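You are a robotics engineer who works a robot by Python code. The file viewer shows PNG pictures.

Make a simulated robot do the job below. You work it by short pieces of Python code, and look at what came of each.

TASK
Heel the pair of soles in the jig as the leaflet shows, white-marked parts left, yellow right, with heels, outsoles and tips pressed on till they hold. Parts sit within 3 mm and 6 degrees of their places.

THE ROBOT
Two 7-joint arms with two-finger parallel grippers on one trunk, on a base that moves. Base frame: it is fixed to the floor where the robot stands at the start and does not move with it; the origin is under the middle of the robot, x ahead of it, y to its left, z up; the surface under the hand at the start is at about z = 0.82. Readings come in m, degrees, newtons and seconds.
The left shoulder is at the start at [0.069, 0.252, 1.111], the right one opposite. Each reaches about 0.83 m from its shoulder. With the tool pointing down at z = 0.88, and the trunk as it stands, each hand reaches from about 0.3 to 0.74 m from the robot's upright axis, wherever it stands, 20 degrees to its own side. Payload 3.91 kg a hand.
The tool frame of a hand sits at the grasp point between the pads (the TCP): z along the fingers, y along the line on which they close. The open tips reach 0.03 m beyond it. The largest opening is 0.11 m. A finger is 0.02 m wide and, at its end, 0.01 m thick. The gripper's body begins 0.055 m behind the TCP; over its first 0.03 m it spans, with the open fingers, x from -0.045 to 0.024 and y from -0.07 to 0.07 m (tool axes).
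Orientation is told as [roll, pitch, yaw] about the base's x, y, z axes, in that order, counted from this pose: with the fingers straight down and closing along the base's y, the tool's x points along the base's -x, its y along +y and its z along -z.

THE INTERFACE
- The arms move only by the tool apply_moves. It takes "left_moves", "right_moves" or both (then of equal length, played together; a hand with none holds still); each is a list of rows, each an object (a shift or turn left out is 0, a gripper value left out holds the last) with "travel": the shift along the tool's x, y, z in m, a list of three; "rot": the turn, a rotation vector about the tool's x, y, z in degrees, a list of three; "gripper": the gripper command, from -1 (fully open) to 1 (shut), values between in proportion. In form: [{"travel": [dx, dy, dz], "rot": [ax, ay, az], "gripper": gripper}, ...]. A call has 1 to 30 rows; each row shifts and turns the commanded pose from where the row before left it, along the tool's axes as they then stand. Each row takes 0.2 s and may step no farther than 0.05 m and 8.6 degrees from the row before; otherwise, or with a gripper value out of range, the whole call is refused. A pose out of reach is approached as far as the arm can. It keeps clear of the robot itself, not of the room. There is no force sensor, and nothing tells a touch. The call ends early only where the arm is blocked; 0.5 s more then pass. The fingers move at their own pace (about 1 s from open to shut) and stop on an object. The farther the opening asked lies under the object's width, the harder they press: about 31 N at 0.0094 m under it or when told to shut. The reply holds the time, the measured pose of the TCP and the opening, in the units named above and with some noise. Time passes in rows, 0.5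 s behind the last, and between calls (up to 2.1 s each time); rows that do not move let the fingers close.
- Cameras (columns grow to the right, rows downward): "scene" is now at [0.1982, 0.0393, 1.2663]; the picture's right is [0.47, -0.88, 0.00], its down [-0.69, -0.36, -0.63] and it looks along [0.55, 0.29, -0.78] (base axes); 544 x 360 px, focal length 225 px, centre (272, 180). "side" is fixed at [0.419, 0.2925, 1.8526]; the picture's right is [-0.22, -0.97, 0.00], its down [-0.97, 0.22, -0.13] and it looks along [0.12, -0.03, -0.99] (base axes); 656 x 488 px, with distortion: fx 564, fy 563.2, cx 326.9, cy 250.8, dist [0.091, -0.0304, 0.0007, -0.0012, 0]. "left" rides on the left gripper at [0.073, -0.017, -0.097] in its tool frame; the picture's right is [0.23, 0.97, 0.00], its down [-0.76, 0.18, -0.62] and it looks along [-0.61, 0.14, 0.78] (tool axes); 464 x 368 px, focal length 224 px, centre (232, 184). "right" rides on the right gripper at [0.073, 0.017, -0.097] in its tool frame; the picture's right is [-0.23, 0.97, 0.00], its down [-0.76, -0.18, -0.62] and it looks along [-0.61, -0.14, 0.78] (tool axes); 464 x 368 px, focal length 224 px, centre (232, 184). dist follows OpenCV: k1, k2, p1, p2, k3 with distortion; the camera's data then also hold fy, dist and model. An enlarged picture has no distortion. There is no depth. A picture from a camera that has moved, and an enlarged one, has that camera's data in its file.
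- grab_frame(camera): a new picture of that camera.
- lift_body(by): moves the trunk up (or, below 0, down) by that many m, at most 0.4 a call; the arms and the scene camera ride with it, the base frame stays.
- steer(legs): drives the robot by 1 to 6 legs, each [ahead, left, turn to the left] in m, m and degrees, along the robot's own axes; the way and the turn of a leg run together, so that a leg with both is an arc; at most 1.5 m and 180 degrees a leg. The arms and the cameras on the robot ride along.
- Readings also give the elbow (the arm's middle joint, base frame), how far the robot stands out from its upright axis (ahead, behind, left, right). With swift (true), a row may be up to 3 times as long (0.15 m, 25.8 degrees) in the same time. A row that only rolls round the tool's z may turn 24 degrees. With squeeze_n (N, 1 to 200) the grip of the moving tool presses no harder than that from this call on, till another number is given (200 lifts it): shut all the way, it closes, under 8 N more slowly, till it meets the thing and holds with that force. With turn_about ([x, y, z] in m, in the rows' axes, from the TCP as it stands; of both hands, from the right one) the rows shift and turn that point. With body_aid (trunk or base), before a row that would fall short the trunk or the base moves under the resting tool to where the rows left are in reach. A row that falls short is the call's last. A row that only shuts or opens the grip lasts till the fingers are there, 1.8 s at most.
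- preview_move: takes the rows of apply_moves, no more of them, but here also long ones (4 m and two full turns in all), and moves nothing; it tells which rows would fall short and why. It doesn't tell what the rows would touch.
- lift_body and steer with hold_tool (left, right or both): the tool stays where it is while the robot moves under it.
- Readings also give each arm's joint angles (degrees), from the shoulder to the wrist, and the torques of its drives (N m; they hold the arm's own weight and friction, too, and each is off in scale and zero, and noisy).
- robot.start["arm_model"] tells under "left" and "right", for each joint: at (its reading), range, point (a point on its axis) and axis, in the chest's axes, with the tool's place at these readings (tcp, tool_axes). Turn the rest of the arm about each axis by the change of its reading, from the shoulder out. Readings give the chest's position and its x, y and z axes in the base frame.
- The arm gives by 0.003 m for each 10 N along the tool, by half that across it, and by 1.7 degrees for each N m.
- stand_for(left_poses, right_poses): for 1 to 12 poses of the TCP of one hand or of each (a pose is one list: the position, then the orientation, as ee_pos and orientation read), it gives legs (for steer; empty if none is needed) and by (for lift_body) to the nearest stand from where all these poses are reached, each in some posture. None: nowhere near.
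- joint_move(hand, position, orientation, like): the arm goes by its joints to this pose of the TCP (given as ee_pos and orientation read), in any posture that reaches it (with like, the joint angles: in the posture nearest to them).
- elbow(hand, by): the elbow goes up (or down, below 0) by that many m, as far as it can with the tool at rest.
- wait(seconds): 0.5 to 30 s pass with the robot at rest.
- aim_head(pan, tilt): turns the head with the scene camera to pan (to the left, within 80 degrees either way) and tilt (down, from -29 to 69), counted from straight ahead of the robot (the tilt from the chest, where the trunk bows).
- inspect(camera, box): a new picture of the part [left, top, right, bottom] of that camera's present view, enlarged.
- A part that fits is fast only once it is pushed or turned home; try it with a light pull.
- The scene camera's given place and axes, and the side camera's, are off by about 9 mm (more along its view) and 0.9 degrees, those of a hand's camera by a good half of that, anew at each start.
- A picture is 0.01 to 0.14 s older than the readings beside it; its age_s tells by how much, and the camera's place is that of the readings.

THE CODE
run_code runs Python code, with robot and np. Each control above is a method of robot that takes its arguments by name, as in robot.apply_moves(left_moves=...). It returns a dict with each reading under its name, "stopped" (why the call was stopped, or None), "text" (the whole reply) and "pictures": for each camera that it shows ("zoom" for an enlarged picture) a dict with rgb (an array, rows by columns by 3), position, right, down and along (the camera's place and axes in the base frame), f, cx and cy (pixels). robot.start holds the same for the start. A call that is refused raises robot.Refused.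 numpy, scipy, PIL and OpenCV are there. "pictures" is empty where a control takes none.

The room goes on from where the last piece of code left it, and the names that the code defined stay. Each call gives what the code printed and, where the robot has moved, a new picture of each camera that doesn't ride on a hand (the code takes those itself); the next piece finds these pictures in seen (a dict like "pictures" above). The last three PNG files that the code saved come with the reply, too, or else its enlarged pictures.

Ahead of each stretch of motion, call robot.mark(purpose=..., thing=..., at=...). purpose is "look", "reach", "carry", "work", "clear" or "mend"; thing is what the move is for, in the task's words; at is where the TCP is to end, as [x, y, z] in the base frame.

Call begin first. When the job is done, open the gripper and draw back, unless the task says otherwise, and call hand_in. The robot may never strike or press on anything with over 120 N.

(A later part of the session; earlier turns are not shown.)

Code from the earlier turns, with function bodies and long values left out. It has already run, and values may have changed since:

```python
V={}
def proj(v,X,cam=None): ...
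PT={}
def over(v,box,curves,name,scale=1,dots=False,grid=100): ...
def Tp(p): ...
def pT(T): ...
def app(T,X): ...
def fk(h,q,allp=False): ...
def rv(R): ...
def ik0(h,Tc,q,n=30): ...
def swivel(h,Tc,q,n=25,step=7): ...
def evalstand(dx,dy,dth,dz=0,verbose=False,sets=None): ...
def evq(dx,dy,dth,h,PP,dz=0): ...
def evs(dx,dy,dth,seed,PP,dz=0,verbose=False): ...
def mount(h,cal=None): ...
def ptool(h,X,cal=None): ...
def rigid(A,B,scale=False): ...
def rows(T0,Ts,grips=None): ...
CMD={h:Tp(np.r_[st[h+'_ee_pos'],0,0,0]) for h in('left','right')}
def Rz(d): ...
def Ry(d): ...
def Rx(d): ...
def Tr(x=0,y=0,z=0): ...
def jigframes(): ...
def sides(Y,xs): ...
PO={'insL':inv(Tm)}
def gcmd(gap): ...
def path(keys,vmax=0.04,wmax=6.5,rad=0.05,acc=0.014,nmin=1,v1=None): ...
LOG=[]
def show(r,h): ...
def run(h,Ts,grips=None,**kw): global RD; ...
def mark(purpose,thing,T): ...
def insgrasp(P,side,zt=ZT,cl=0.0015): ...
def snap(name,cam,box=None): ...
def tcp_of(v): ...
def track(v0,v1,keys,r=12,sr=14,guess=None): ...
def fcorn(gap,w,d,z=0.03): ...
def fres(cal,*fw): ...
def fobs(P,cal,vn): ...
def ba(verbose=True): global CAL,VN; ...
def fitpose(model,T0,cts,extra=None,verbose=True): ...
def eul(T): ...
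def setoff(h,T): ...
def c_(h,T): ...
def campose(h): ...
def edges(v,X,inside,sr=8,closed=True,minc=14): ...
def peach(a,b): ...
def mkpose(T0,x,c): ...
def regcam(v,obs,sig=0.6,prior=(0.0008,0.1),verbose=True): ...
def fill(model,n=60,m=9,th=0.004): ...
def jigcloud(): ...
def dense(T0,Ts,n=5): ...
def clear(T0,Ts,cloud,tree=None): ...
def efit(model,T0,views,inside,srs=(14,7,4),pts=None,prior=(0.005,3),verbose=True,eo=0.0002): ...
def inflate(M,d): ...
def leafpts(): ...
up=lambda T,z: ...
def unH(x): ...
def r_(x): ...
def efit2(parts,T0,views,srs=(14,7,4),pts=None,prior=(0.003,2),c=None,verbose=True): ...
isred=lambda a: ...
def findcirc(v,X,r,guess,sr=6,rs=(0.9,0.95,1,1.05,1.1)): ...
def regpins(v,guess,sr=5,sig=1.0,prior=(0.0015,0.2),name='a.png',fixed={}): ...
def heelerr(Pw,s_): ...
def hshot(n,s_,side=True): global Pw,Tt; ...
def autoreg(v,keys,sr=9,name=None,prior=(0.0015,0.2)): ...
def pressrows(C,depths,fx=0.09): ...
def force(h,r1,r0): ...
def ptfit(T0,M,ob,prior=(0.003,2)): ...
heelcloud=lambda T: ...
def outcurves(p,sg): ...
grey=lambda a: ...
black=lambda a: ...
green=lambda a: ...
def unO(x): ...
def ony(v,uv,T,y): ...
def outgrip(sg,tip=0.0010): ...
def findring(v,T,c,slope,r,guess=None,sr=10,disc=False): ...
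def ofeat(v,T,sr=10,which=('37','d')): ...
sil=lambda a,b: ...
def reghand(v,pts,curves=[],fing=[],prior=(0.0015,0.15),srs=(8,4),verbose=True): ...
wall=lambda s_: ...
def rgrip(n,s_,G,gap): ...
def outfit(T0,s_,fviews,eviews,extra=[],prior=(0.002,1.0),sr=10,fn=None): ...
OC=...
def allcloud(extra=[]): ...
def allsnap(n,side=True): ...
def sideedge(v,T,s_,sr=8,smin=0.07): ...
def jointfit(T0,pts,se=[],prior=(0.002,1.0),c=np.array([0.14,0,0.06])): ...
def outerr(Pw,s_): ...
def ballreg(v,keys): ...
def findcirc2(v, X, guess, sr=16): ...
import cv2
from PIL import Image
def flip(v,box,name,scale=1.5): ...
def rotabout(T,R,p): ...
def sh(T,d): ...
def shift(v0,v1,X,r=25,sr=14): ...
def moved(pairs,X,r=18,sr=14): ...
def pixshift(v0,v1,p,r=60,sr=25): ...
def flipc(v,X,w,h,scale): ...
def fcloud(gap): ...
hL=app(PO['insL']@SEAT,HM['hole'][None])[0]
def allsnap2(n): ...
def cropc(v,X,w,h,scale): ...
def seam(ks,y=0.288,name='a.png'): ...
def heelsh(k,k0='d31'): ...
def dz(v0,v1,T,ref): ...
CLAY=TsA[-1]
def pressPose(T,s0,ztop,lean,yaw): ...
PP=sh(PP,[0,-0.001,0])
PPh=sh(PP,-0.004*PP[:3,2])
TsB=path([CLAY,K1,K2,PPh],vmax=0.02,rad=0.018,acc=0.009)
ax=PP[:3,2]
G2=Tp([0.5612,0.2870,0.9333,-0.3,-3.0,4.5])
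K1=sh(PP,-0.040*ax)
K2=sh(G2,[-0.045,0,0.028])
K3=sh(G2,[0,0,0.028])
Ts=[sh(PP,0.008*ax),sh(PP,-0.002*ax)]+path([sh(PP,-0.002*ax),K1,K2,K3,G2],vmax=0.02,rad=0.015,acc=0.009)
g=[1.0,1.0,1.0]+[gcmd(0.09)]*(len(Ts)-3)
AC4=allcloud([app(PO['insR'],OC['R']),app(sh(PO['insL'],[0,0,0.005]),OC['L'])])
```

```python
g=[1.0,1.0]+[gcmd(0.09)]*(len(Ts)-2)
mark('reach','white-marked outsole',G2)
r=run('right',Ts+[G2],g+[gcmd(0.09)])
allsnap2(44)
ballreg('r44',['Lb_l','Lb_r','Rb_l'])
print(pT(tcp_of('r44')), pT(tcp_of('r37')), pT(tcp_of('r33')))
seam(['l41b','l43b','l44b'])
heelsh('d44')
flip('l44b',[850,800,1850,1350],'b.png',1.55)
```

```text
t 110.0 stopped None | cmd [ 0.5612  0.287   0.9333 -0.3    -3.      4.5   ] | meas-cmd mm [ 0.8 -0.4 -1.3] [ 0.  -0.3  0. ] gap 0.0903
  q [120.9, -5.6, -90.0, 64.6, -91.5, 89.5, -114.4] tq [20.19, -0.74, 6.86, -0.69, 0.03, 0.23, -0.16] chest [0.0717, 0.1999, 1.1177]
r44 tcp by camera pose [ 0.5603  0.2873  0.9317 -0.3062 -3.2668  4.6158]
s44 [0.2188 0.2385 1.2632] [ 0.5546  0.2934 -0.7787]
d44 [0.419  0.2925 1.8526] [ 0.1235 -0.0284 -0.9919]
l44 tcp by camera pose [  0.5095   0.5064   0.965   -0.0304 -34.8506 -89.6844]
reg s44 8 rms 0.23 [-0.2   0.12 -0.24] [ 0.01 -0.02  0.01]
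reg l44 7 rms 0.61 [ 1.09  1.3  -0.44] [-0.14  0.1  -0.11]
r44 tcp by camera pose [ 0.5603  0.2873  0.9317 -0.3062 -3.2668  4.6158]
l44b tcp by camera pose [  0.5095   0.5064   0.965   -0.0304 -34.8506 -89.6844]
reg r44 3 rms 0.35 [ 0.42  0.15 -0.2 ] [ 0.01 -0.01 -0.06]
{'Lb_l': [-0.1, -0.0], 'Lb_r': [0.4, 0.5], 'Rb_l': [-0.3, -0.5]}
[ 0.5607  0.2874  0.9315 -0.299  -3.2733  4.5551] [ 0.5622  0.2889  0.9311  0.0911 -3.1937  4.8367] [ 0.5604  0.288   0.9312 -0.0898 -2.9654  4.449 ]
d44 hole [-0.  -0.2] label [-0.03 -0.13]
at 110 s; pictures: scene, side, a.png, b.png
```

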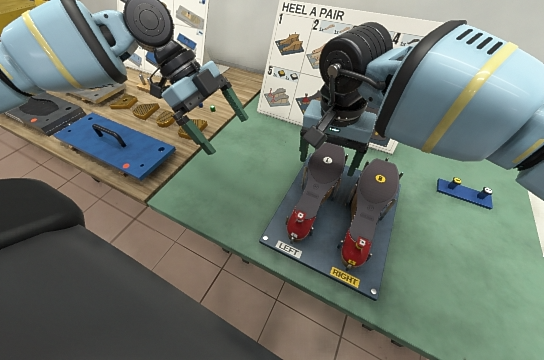

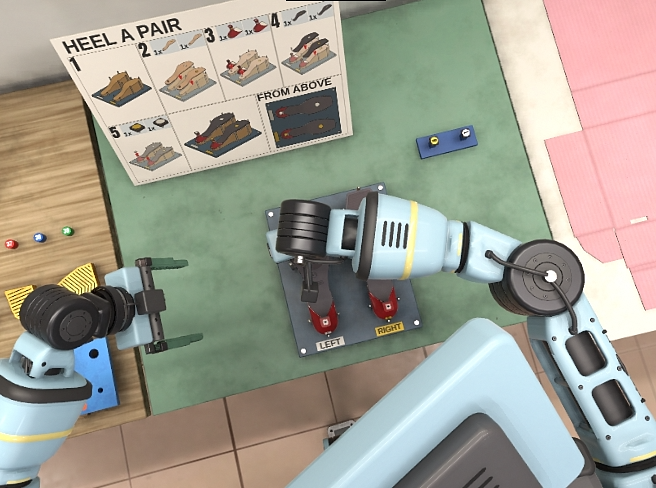

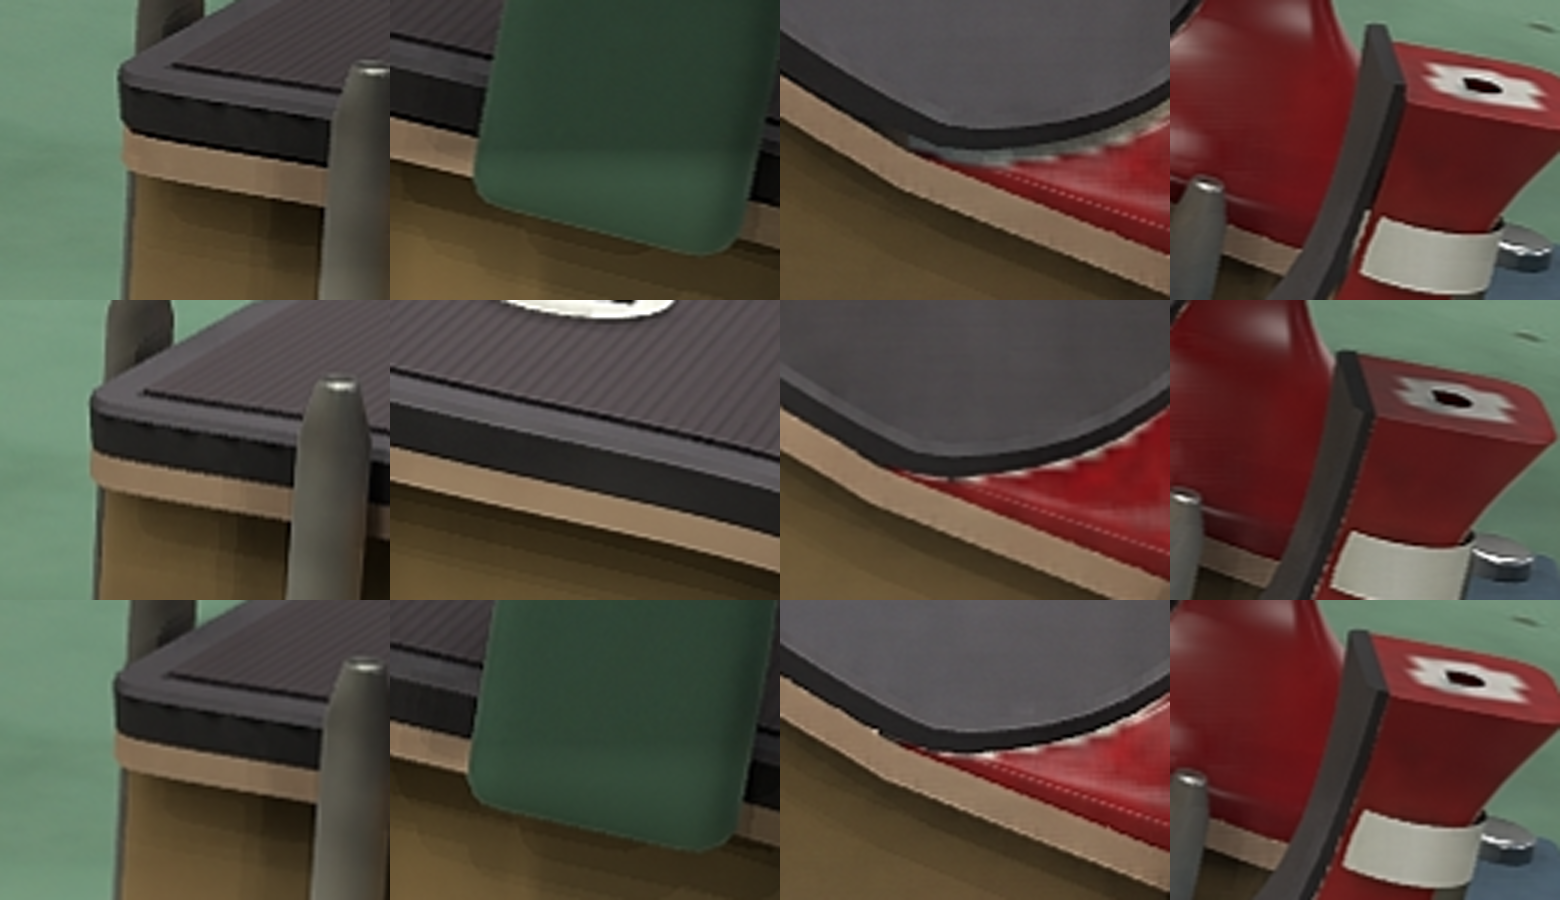

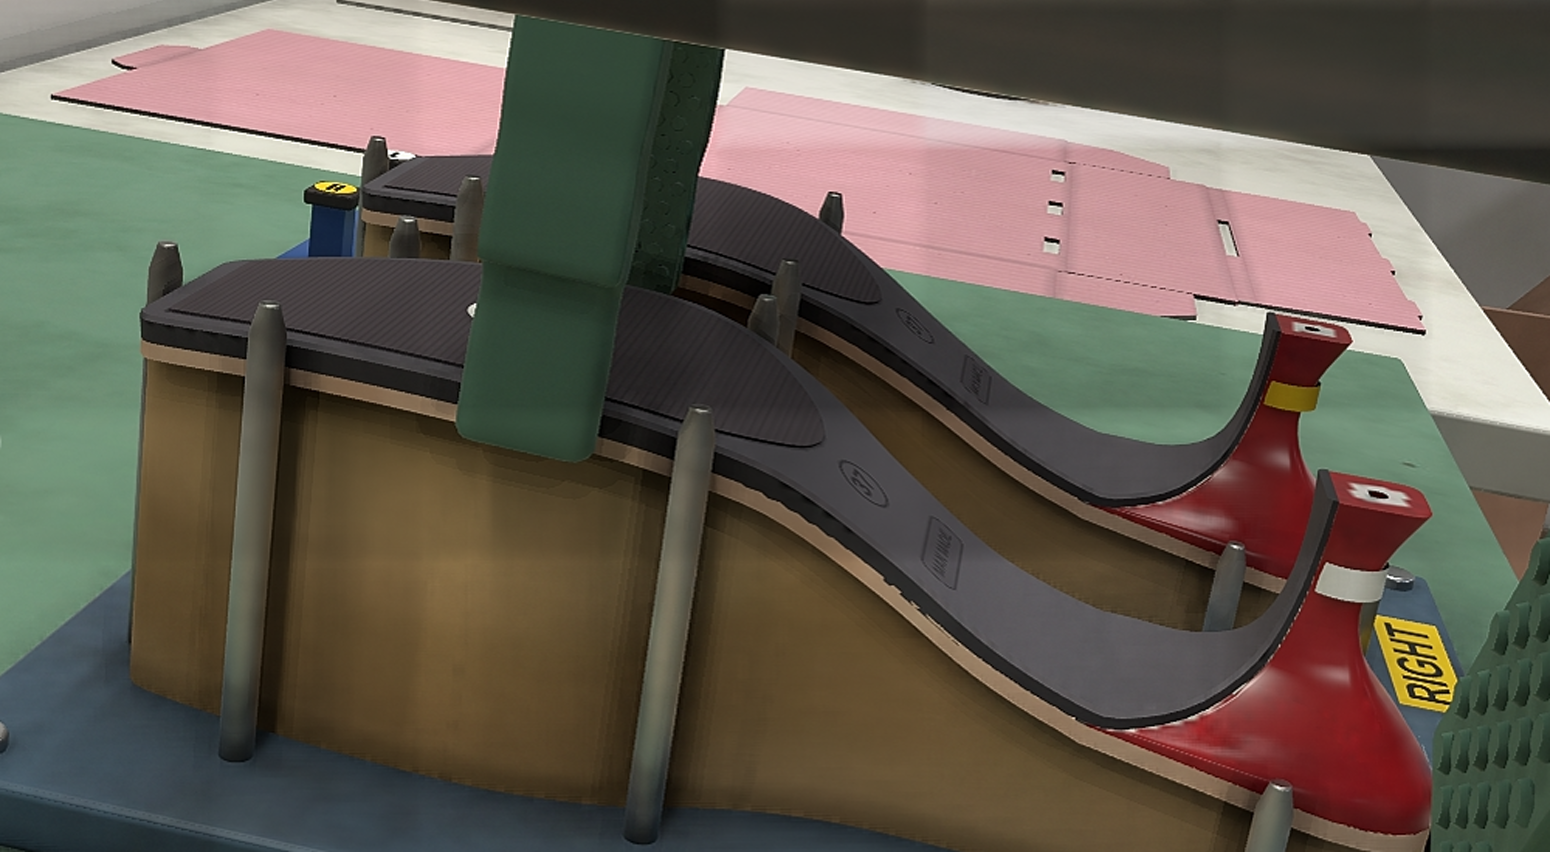

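```python
mark('work','white-marked outsole',sh(G2,[0,0,0.0035]))
r=run('right',[G2],[1.0])
r=run('right',[sh(G2,[0,0,0.002]),sh(G2,[0,0,0.0035]),sh(G2,[0,0,0.0035])])
allsnap2(45)
seam(['l44b','l45b'])
moved([('s44','s45'),('d44','d45')],hL,14,25)
dz('l44b','l45b',PO['insL'],['Lt0','Lh_l','Rb_r'])
flip('l45b',[850,800,1850,1350],'b.png',1.55)
```

```text
t 111.1 stopped None | cmd [ 0.5612  0.287   0.9333 -0.3    -3.      4.5   ] | meas-cmd mm [-0.2  1.3 -0.9] [ 0.3 -0.2  0. ] gap 0.073
  q [120.8, -5.5, -89.9, 64.6, -91.4, 89.3, -114.4] tq [19.99, 0.55, 6.37, -1.58, -0.22, 0.8, -0.2] chest [0.0716, 0.2001, 1.1177]
t 111.8 stopped None | cmd [ 0.5612  0.287   0.9368 -0.3    -3.      4.5   ] | meas-cmd mm [ 0.8  2.4 -3.5] [ 0.4 -0.4  0.1] gap 0.073
  q [121.0, -5.2, -89.8, 65.1, -91.4, 89.2, -114.1] tq [21.46, 1.06, 7.18, -0.96, 0.03, 1.3, -0.2] chest [0.0719, 0.2002, 1.1177]
r45 tcp by camera pose [ 0.5604  0.2872  0.9337  0.1748 -3.3688  4.4595]
s45 [0.219  0.239  1.2632] [ 0.5545  0.2931 -0.7788]
d45 [0.419  0.2925 1.8526] [ 0.1235 -0.0284 -0.9919]
l45 tcp by camera pose [  0.5096   0.5067   0.9647  -0.0563 -34.8721 -89.6616]
reg s45 8 rms 0.24 [-0.11  0.13 -0.31] [ 0.   -0.02  0.01]
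reg l45 7 rms 0.64 [ 0.98  1.34 -0.32] [-0.13  0.1  -0.08]
r45 tcp by camera pose [ 0.5604  0.2872  0.9337  0.1748 -3.3688  4.4595]
l45b tcp by camera pose [  0.5096   0.5067   0.9647  -0.0563 -34.8721 -89.6616]
moved mm [-0.04  0.23  0.27] res [ 0.2  0.  -0.2  0.1] ncc [0.99, 0.98]
l44b l45b {'toe': ([-0.13, 1.99], 0.99), 'tread rear': ([-0.14, 0.99], 0.86), '37': ([0.13, 0.9], 0.89), 'manmade': ([0.09, 0.21], 0.98), 'valley': ([0.19, 0.47], 0.9), 'tongue': ([-0.1, 0.23], 0.98)}
at 112 s; pictures: scene, side, a.png, b.png
```

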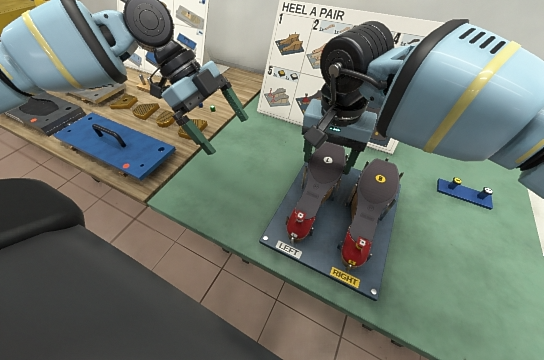

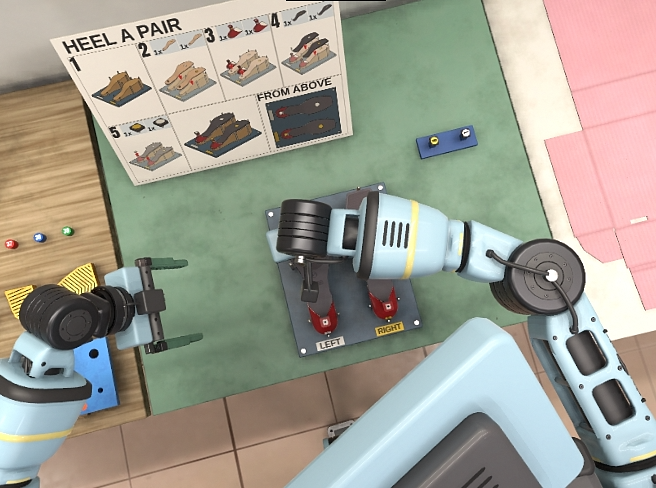

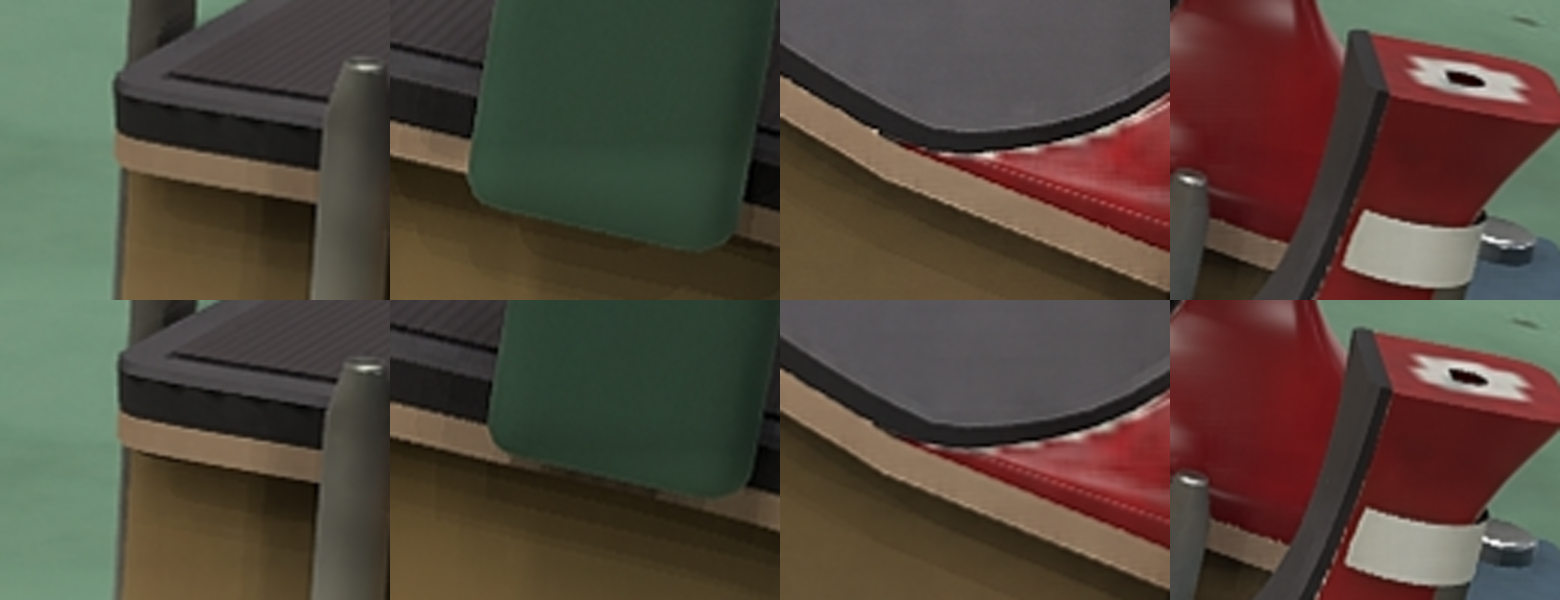

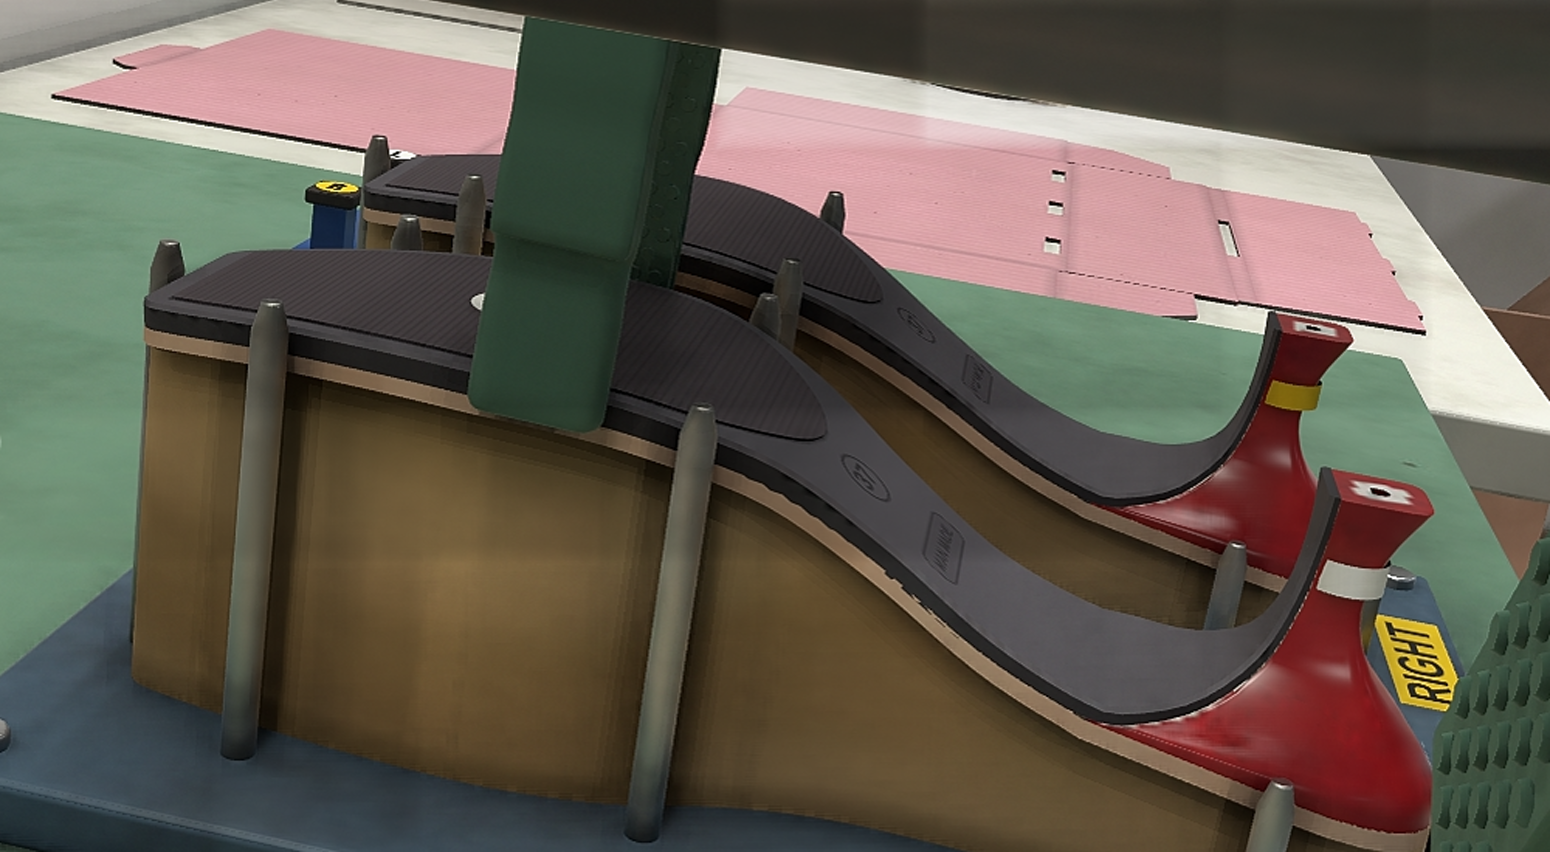

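```python
def addsnap(name,cam,box,ref):
    snap(name,cam,box)
    for k in ['position','right','down','along']: V[name][k]=V[ref][k].copy()
mid=(PT['tipL']+PT['tipR'])/2
p=proj('s45',mid[None])[0]/6; addsnap('s45t','scene',[int(p[0])-42,int(p[1])-26,int(p[0])+42,int(p[1])+30],'s45')
p=proj('d45',mid[None])[0]/6; addsnap('d45t','side',[int(p[0])-45,int(p[1])-30,int(p[0])+45,int(p[1])+35],'d45')
Image.fromarray(np.vstack([np.hstack([cropc(k,PT[t]-[0,0,0.006],130,130,5) for t in ['tipR','tipL']]) for k in ['s45t','d45t']])).save('a.png')
for k in V:
    if k[0] in 'rl':
        for t in ['tipR','tipL']:
            v=V[k]; d=PT[t]-v['position']
            if d@v['along']>0.05:
                p=proj(k,PT[t][None])[0].astype(int)
                if 0<=p[0]<v['rgb'].shape[1] and 0<=p[1]<v['rgb'].shape[0] and v['rgb'][p[1],p[0]].sum()>0: print(k,t,p,round(np.linalg.norm(d),3),v['rgb'][p[1],p[0]])
z=robot.inspect(camera='side',box=[95,105,205,187])['pictures']['zoom']['rgb']
Image.fromarray(cv2.resize(z,None,fx=2,fy=2,interpolation=cv2.INTER_CUBIC)).save('b.png')
z=robot.inspect(camera='scene',box=[256,72,346,132])['pictures']['zoom']['rgb']
Image.fromarray(cv2.resize(z,None,fx=2.4,fy=2.4,interpolation=cv2.INTER_CUBIC)).save('c.png')
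```

```text
s45t [0.219  0.239  1.2632] [ 0.5545  0.2931 -0.7788]
d45t [0.419  0.2925 1.8526] [ 0.1235 -0.0284 -0.9919]
left0 tipR [ 305 1079] 0.731 [40 36 29]
left0 tipL [ 151 1053] 0.764 [164 165 165]
right0 tipR [1749 1058] 0.438 [92 83 46]
right0 tipL [1558 1095] 0.436 [217 215 209]
rightF tipR [1749 1056] 0.438 [52 46 27]
rightF tipL [1559 1093] 0.436 [255 255 247]
l3 tipR [  62 1300] 0.426 [44 44 43]
l6 tipR [ 450 1289] 0.363 [26 27 26]
l6 tipL [ 150 1230] 0.391 [255 255 255]
l12 tipR [ 165 1338] 0.477 [69 65 52]
l17 tipR [ 602 1421] 0.43 [10 11 11]
l17 tipL [ 365 1385] 0.454 [32 33 33]
l20 tipR [1631 1225] 0.659 [82 69 30]
l20 tipL [1592 1246] 0.715 [44 44 41]
r20 tipR [1751 1058] 0.438 [82 72 41]
r20 tipL [1561 1095] 0.437 [177 175 171]
l17b tipR [ 601 1420] 0.43 [12 13 13]
l17b tipL [ 364 1385] 0.454 [31 32 32]
l24 tipR [1633 1228] 0.658 [190 180 124]
l24 tipL [1594 1249] 0.714 [255 255 255]
l25 tipR [1633 1228] 0.658 [212 194 133]
l25 tipL [1594 1249] 0.714 [247 247 245]
r26 tipR [ 875 1507] 0.334 [29 36 25]
r26 tipL [ 644 1551] 0.371 [40 43 38]
l26 tipR [1632 1228] 0.658 [39 25  0]
l26 tipL [1593 1249] 0.714 [254 253 254]
r27 tipR [ 864 1523] 0.333 [32 39 26]
r27 tipL [ 630 1568] 0.37 [44 45 39]
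l27 tipR [1634 1228] 0.66 [34 27  2]
l27 tipL [1595 1249] 0.716 [168 168 162]
r28 tipR [ 866 1501] 0.336 [32 39 27]
r28 tipL [ 633 1545] 0.373 [53 56 49]
l28 tipR [1632 1228] 0.66 [35 30  0]
l28 tipL [1593 1249] 0.716 [235 235 230]
l29 tipR [1632 1228] 0.66 [56 41  0]
l29 tipL [1593 1249] 0.716 [255 255 255]
l30 tipR [1632 1228] 0.66 [64 51  2]
l30 tipL [1593 1249] 0.716 [255 255 255]
l31 tipR [1632 1228] 0.66 [79 73 74]
l31 tipL [1593 1249] 0.716 [255 255 255]
l31b tipR [1632 1231] 0.66 [74 68 69]
l31b tipL [1593 1252] 0.716 [240 216 215]
l32 tipR [1632 1229] 0.66 [46 37  4]
l32 tipL [1593 1250] 0.716 [198 198 193]
l32b tipR [1632 1231] 0.66 [82 72 18]
l32b tipL [1593 1252] 0.716 [239 239 239]
l33 tipR [1634 1227] 0.66 [40 36  2]
l33 tipL [1595 1248] 0.716 [255 255 255]
l33b tipR [1635 1230] 0.66 [158 148  87]
l33b tipL [1595 1251] 0.716 [239 241 240]
l34 tipR [1635 1227] 0.659 [42 31  0]
l34 tipL [1596 1248] 0.715 [255 255 255]
l34b tipR [1637 1230] 0.659 [235 234 157]
l34b tipL [1597 1251] 0.715 [251 233 229]
l35 tipR [1632 1227] 0.659 [80 66 19]
l35 tipL [1593 1248] 0.715 [254 254 254]
l35b tipR [1632 1234] 0.659 [115 148 123]
l35b tipL [1593 1255] 0.715 [213 158 162]
l36 tipR [1632 1228] 0.659 [30 17  0]
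l36 tipL [1593 1249] 0.715 [255 255 255]
l36b tipR [1633 1234] 0.659 [119 151 125]
l36b tipL [1594 1255] 0.715 [220 164 169]
l37 tipR [1635 1227] 0.659 [31 27  0]
l37 tipL [1596 1248] 0.715 [255 255 255]
l37b tipR [1635 1228] 0.659 [47 41 22]
l37b tipL [1596 1250] 0.715 [11  7  3]
l38 tipR [1635 1227] 0.66 [50 43  3]
l38 tipL [1596 1248] 0.715 [255 255 255]
l38b tipR [1635 1228] 0.66 [109  99  49]
l38b tipL [1596 1249] 0.715 [23 21 16]
l39 tipR [1632 1227] 0.66 [63 50  6]
l39 tipL [1593 1248] 0.716 [251 251 251]
l39b tipR [1635 1229] 0.66 [81 70  2]
l39b tipL [1595 1250] 0.716 [182 179 175]
l40 tipR [1632 1228] 0.66 [30 20  0]
l40 tipL [1593 1249] 0.716 [255 255 255]
l40b tipR [1635 1230] 0.66 [99 87 13]
l40b tipL [1596 1251] 0.716 [247 249 249]
l41 tipR [1633 1228] 0.66 [203 187 132]
l41 tipL [1594 1249] 0.716 [218 219 217]
l41b tipR [1635 1230] 0.66 [96 85 12]
l41b tipL [1595 1251] 0.716 [209 203 198]
l42 tipR [1632 1228] 0.66 [64 55 15]
l42 tipL [1593 1249] 0.716 [251 251 251]
l42b tipR [1635 1230] 0.66 [74 62  1]
l42b tipL [1595 1251] 0.716 [191 188 185]
l43 tipR [1637 1226] 0.661 [34 28  0]
l43 tipL [1598 1248] 0.717 [144 144 140]
l43b tipR [1632 1231] 0.661 [126 158 127]
l43b tipL [1593 1252] 0.717 [226 170 173]
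l44 tipR [1633 1228] 0.659 [177 164 118]
l44 tipL [1594 1249] 0.714 [169 171 167]
l44b tipR [1632 1229] 0.659 [221 212 154]
l44b tipL [1593 1250] 0.714 [23 22 17]
l45 tipR [1632 1228] 0.659 [128 118  72]
l45 tipL [1593 1249] 0.715 [255 255 255]
l45b tipR [1632 1229] 0.659 [43 33  0]
l45b tipL [1593 1250] 0.715 [36 36 33]
at 112 s; pictures: a.png, b.png, c.png
```

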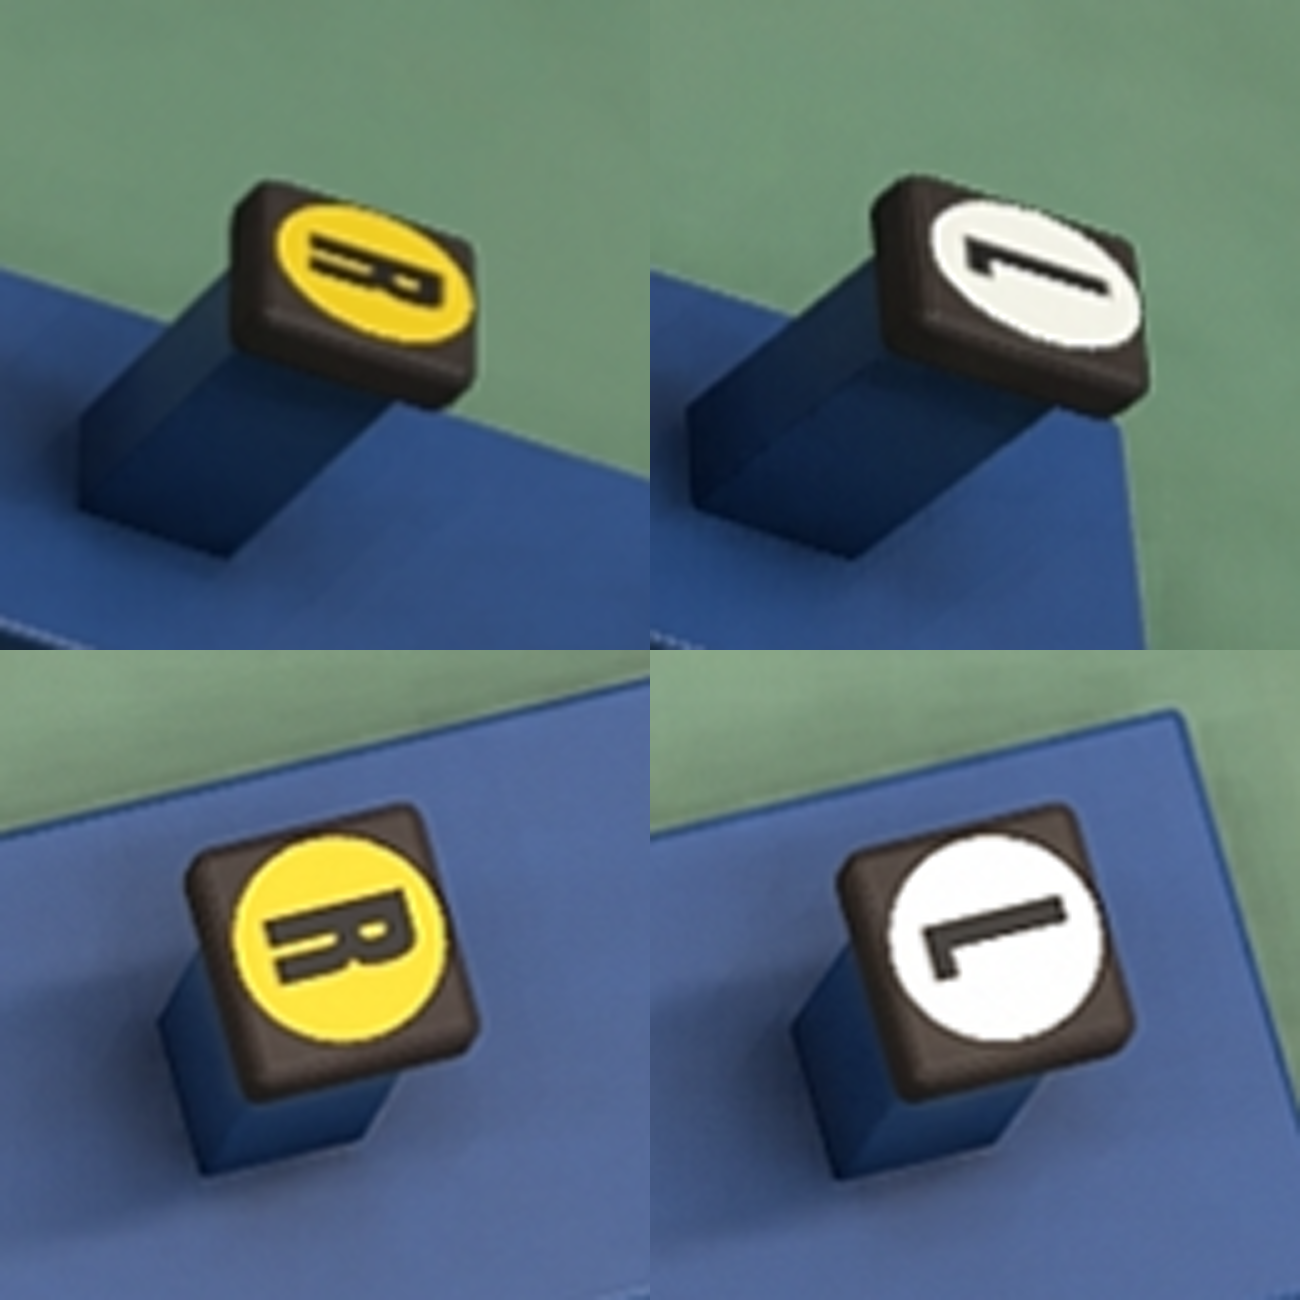

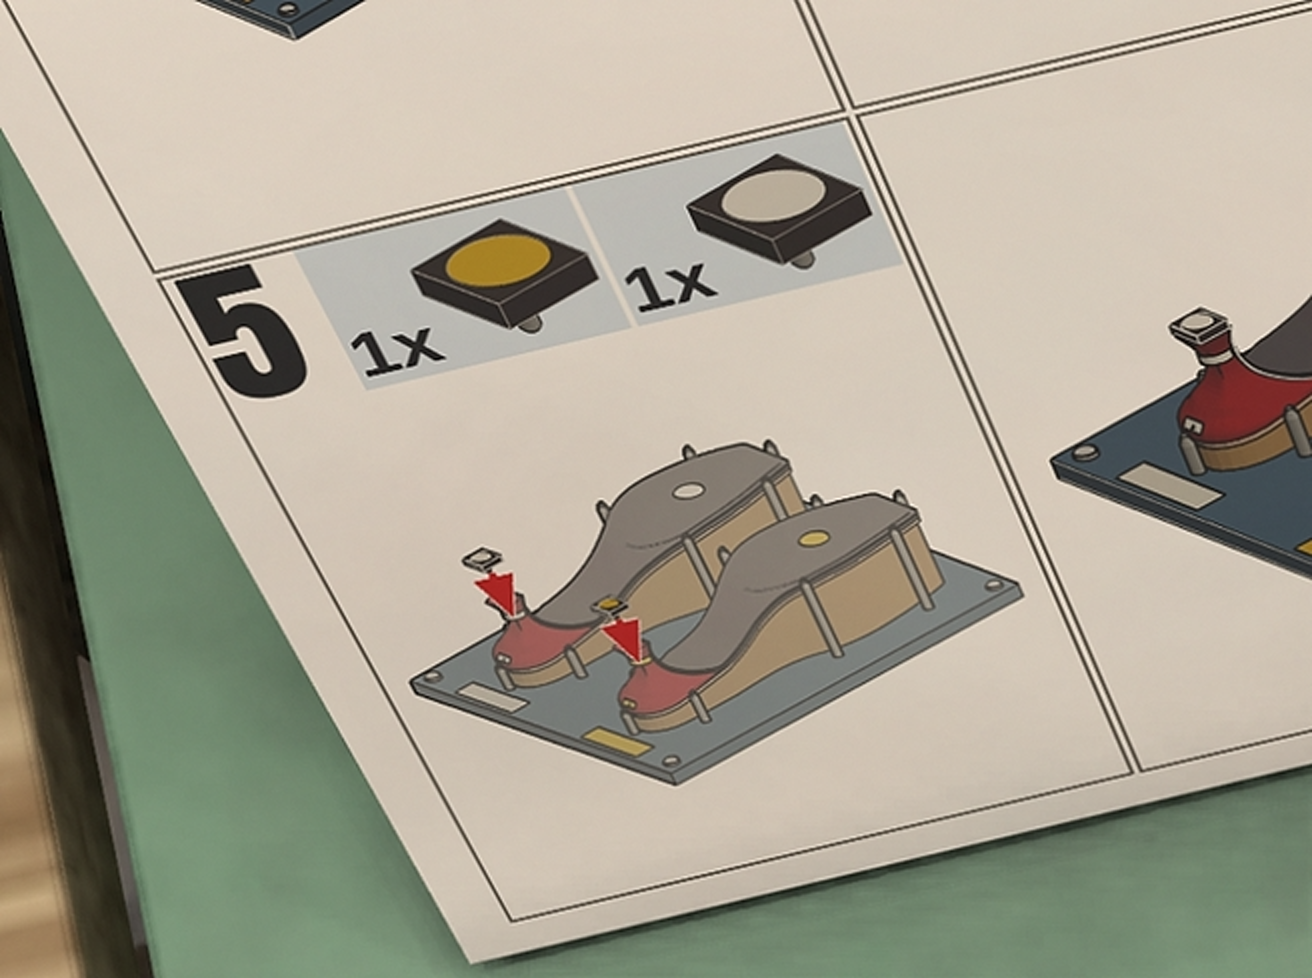

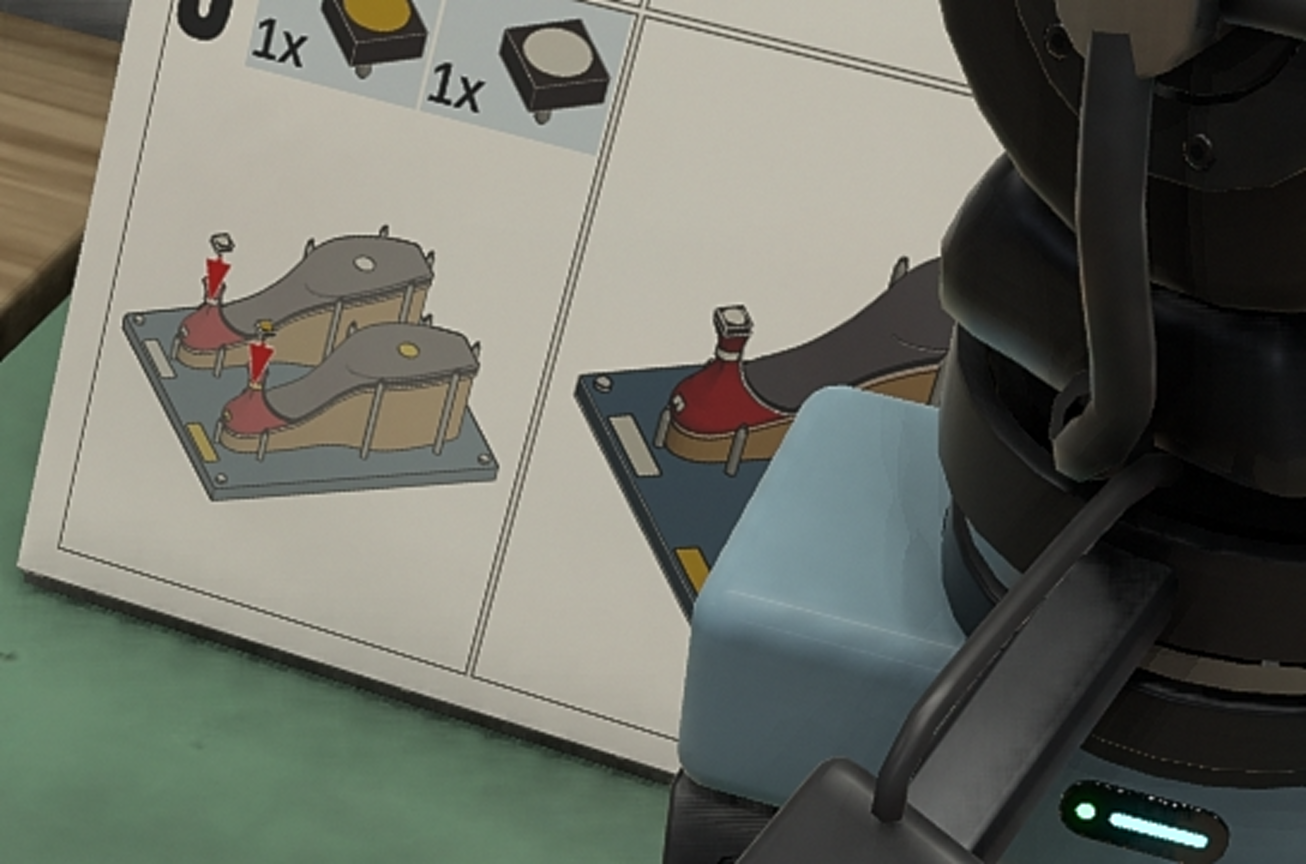

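```python
def boxcurves(T,a,b,h):
    top=np.array([[a/2,b/2,0],[-a/2,b/2,0],[-a/2,-b/2,0],[a/2,-b/2,0],[a/2,b/2,0]])
    bot=top-[0,0,h]
    return [app(T,top),app(T,bot)]
def Tyaw(p,yaw):
    M=np.eye(4); M[:3,:3]=Rz(yaw); M[:3,3]=p; return M
def disc(v,X,r=0.006,sr=8):
    # centre of the bright disc from its outline
    p=proj(v,X[None])[0]; R=int(np.linalg.norm(proj(v,(X+[r,0,0])[None])[0]-p)+np.linalg.norm(proj(v,(X+[0,r,0])[None])[0]-p))+sr
    x0,y0=int(p[0])-R,int(p[1])-R
    a=V[v]['rgb'][y0:y0+2*R+1,x0:x0+2*R+1].astype(np.float32)
    a=cv2.resize(a,None,fx=6,fy=6,interpolation=cv2.INTER_CUBIC)
    ch=a[...,0]
    hi=np.percentile(ch[R*6-R*2:R*6+R*2,R*6-R*2:R*6+R*2],85); th=0.55*hi+0.45*70
    m=((ch>th)&(a[...,0]>0.85*a[...,1])).astype(np.uint8)
    cs,_=cv2.findContours(m,cv2.RETR_EXTERNAL,cv2.CHAIN_APPROX_NONE)
    cs=[c for c in cs if cv2.contourArea(c)>200]
    c=min(cs,key=lambda c: np.linalg.norm(c.reshape(-1,2).mean(0)-6*R)-0.0005*cv2.contourArea(c))
    hull=cv2.convexHull(c); M=cv2.moments(hull)
    q=(np.array([M['m10'],M['m01']])/M['m00']+0.5)/6-0.5+[x0,y0]
    A0=cv2.contourArea(proj(v,X+r*np.c_[np.cos(np.linspace(0,6.283,60)),np.sin(np.linspace(0,6.283,60)),np.zeros(60)]).astype(np.float32))
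    return q, r*np.sqrt(M['m00']/36/A0)
from scipy.optimize import least_squares
def trix(ob,X0):
    f=lambda X: np.concatenate([proj(v,X[None])[0]-q for v,q in ob.items()])
    s=least_squares(f,X0,x_scale=1e-3); return s.x,np.round(s.fun,1)
TP={}
for t in ['tipR','tipL']:
    ob={}
    for v in ['s45t','d45t','l29','l27']+(['r20'] if 0 else []):
        try:
            q,rr=disc(v,PT[t]); print(t,v,np.round(q-proj(v,PT[t][None])[0],1),round(rr*1e3,2))
            if v!='l27' and not (t=='tipL' and v[0]=='l'): ob[v]=q
        except Exception as e: print(t,v,e)
    X,res=trix(ob,PT[t]); print(t,X,res); TP[t]=X
ims=[]
for t in ['tipR','tipL']:
    row=[]
    for v in ['s45t','d45t','l29']:
        p=proj(v,(TP[t]-[0,0,0.003])[None])[0].astype(int)
        over(v,[p[0]-40,p[1]-40,p[0]+40,p[1]+40],boxcurves(Tyaw(TP[t]-[0,0,0.0003],0.8),0.014,0.014,0.005),'t.png',6.5,grid=1000)
        row.append(np.array(Image.open('t.png'))[...,:3])
    ims.append(np.hstack(row))
Image.fromarray(np.vstack(ims)).save('a.png')
Image.fromarray(np.vstack([V['side0']['rgb'][560:900,1500:2150]]).repeat(2,0).repeat(2,1)).save('b.png')
Image.fromarray(np.vstack([V['side0']['rgb'][640:980,1050:1650]]).repeat(2,0).repeat(2,1)).save('c.png')
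```

```text
tipR s45t [-0.2 -0.4] 6.56
tipR d45t [-0.8 -0.8] 6.53
tipR l29 [-0.2 -0.4] 6.84
tipR l27 [-0.2 -0.3] 6.86
tipR [0.7052 0.0163 0.8547] [-0.1  0.   0.3  0.3  0.6  0.3]
tipL s45t [-0.1 -0.4] 6.57
tipL d45t [-0.6 -0.8] 6.54
tipL l29 [-1.6 10.5] 21.39
tipL l27 [-1.3 10.7] 21.63
tipL [ 0.7061 -0.0438  0.8547] [-0.2 -0.1  0.2  0. ]
at 112 s; pictures: a.png, b.png, c.png
```

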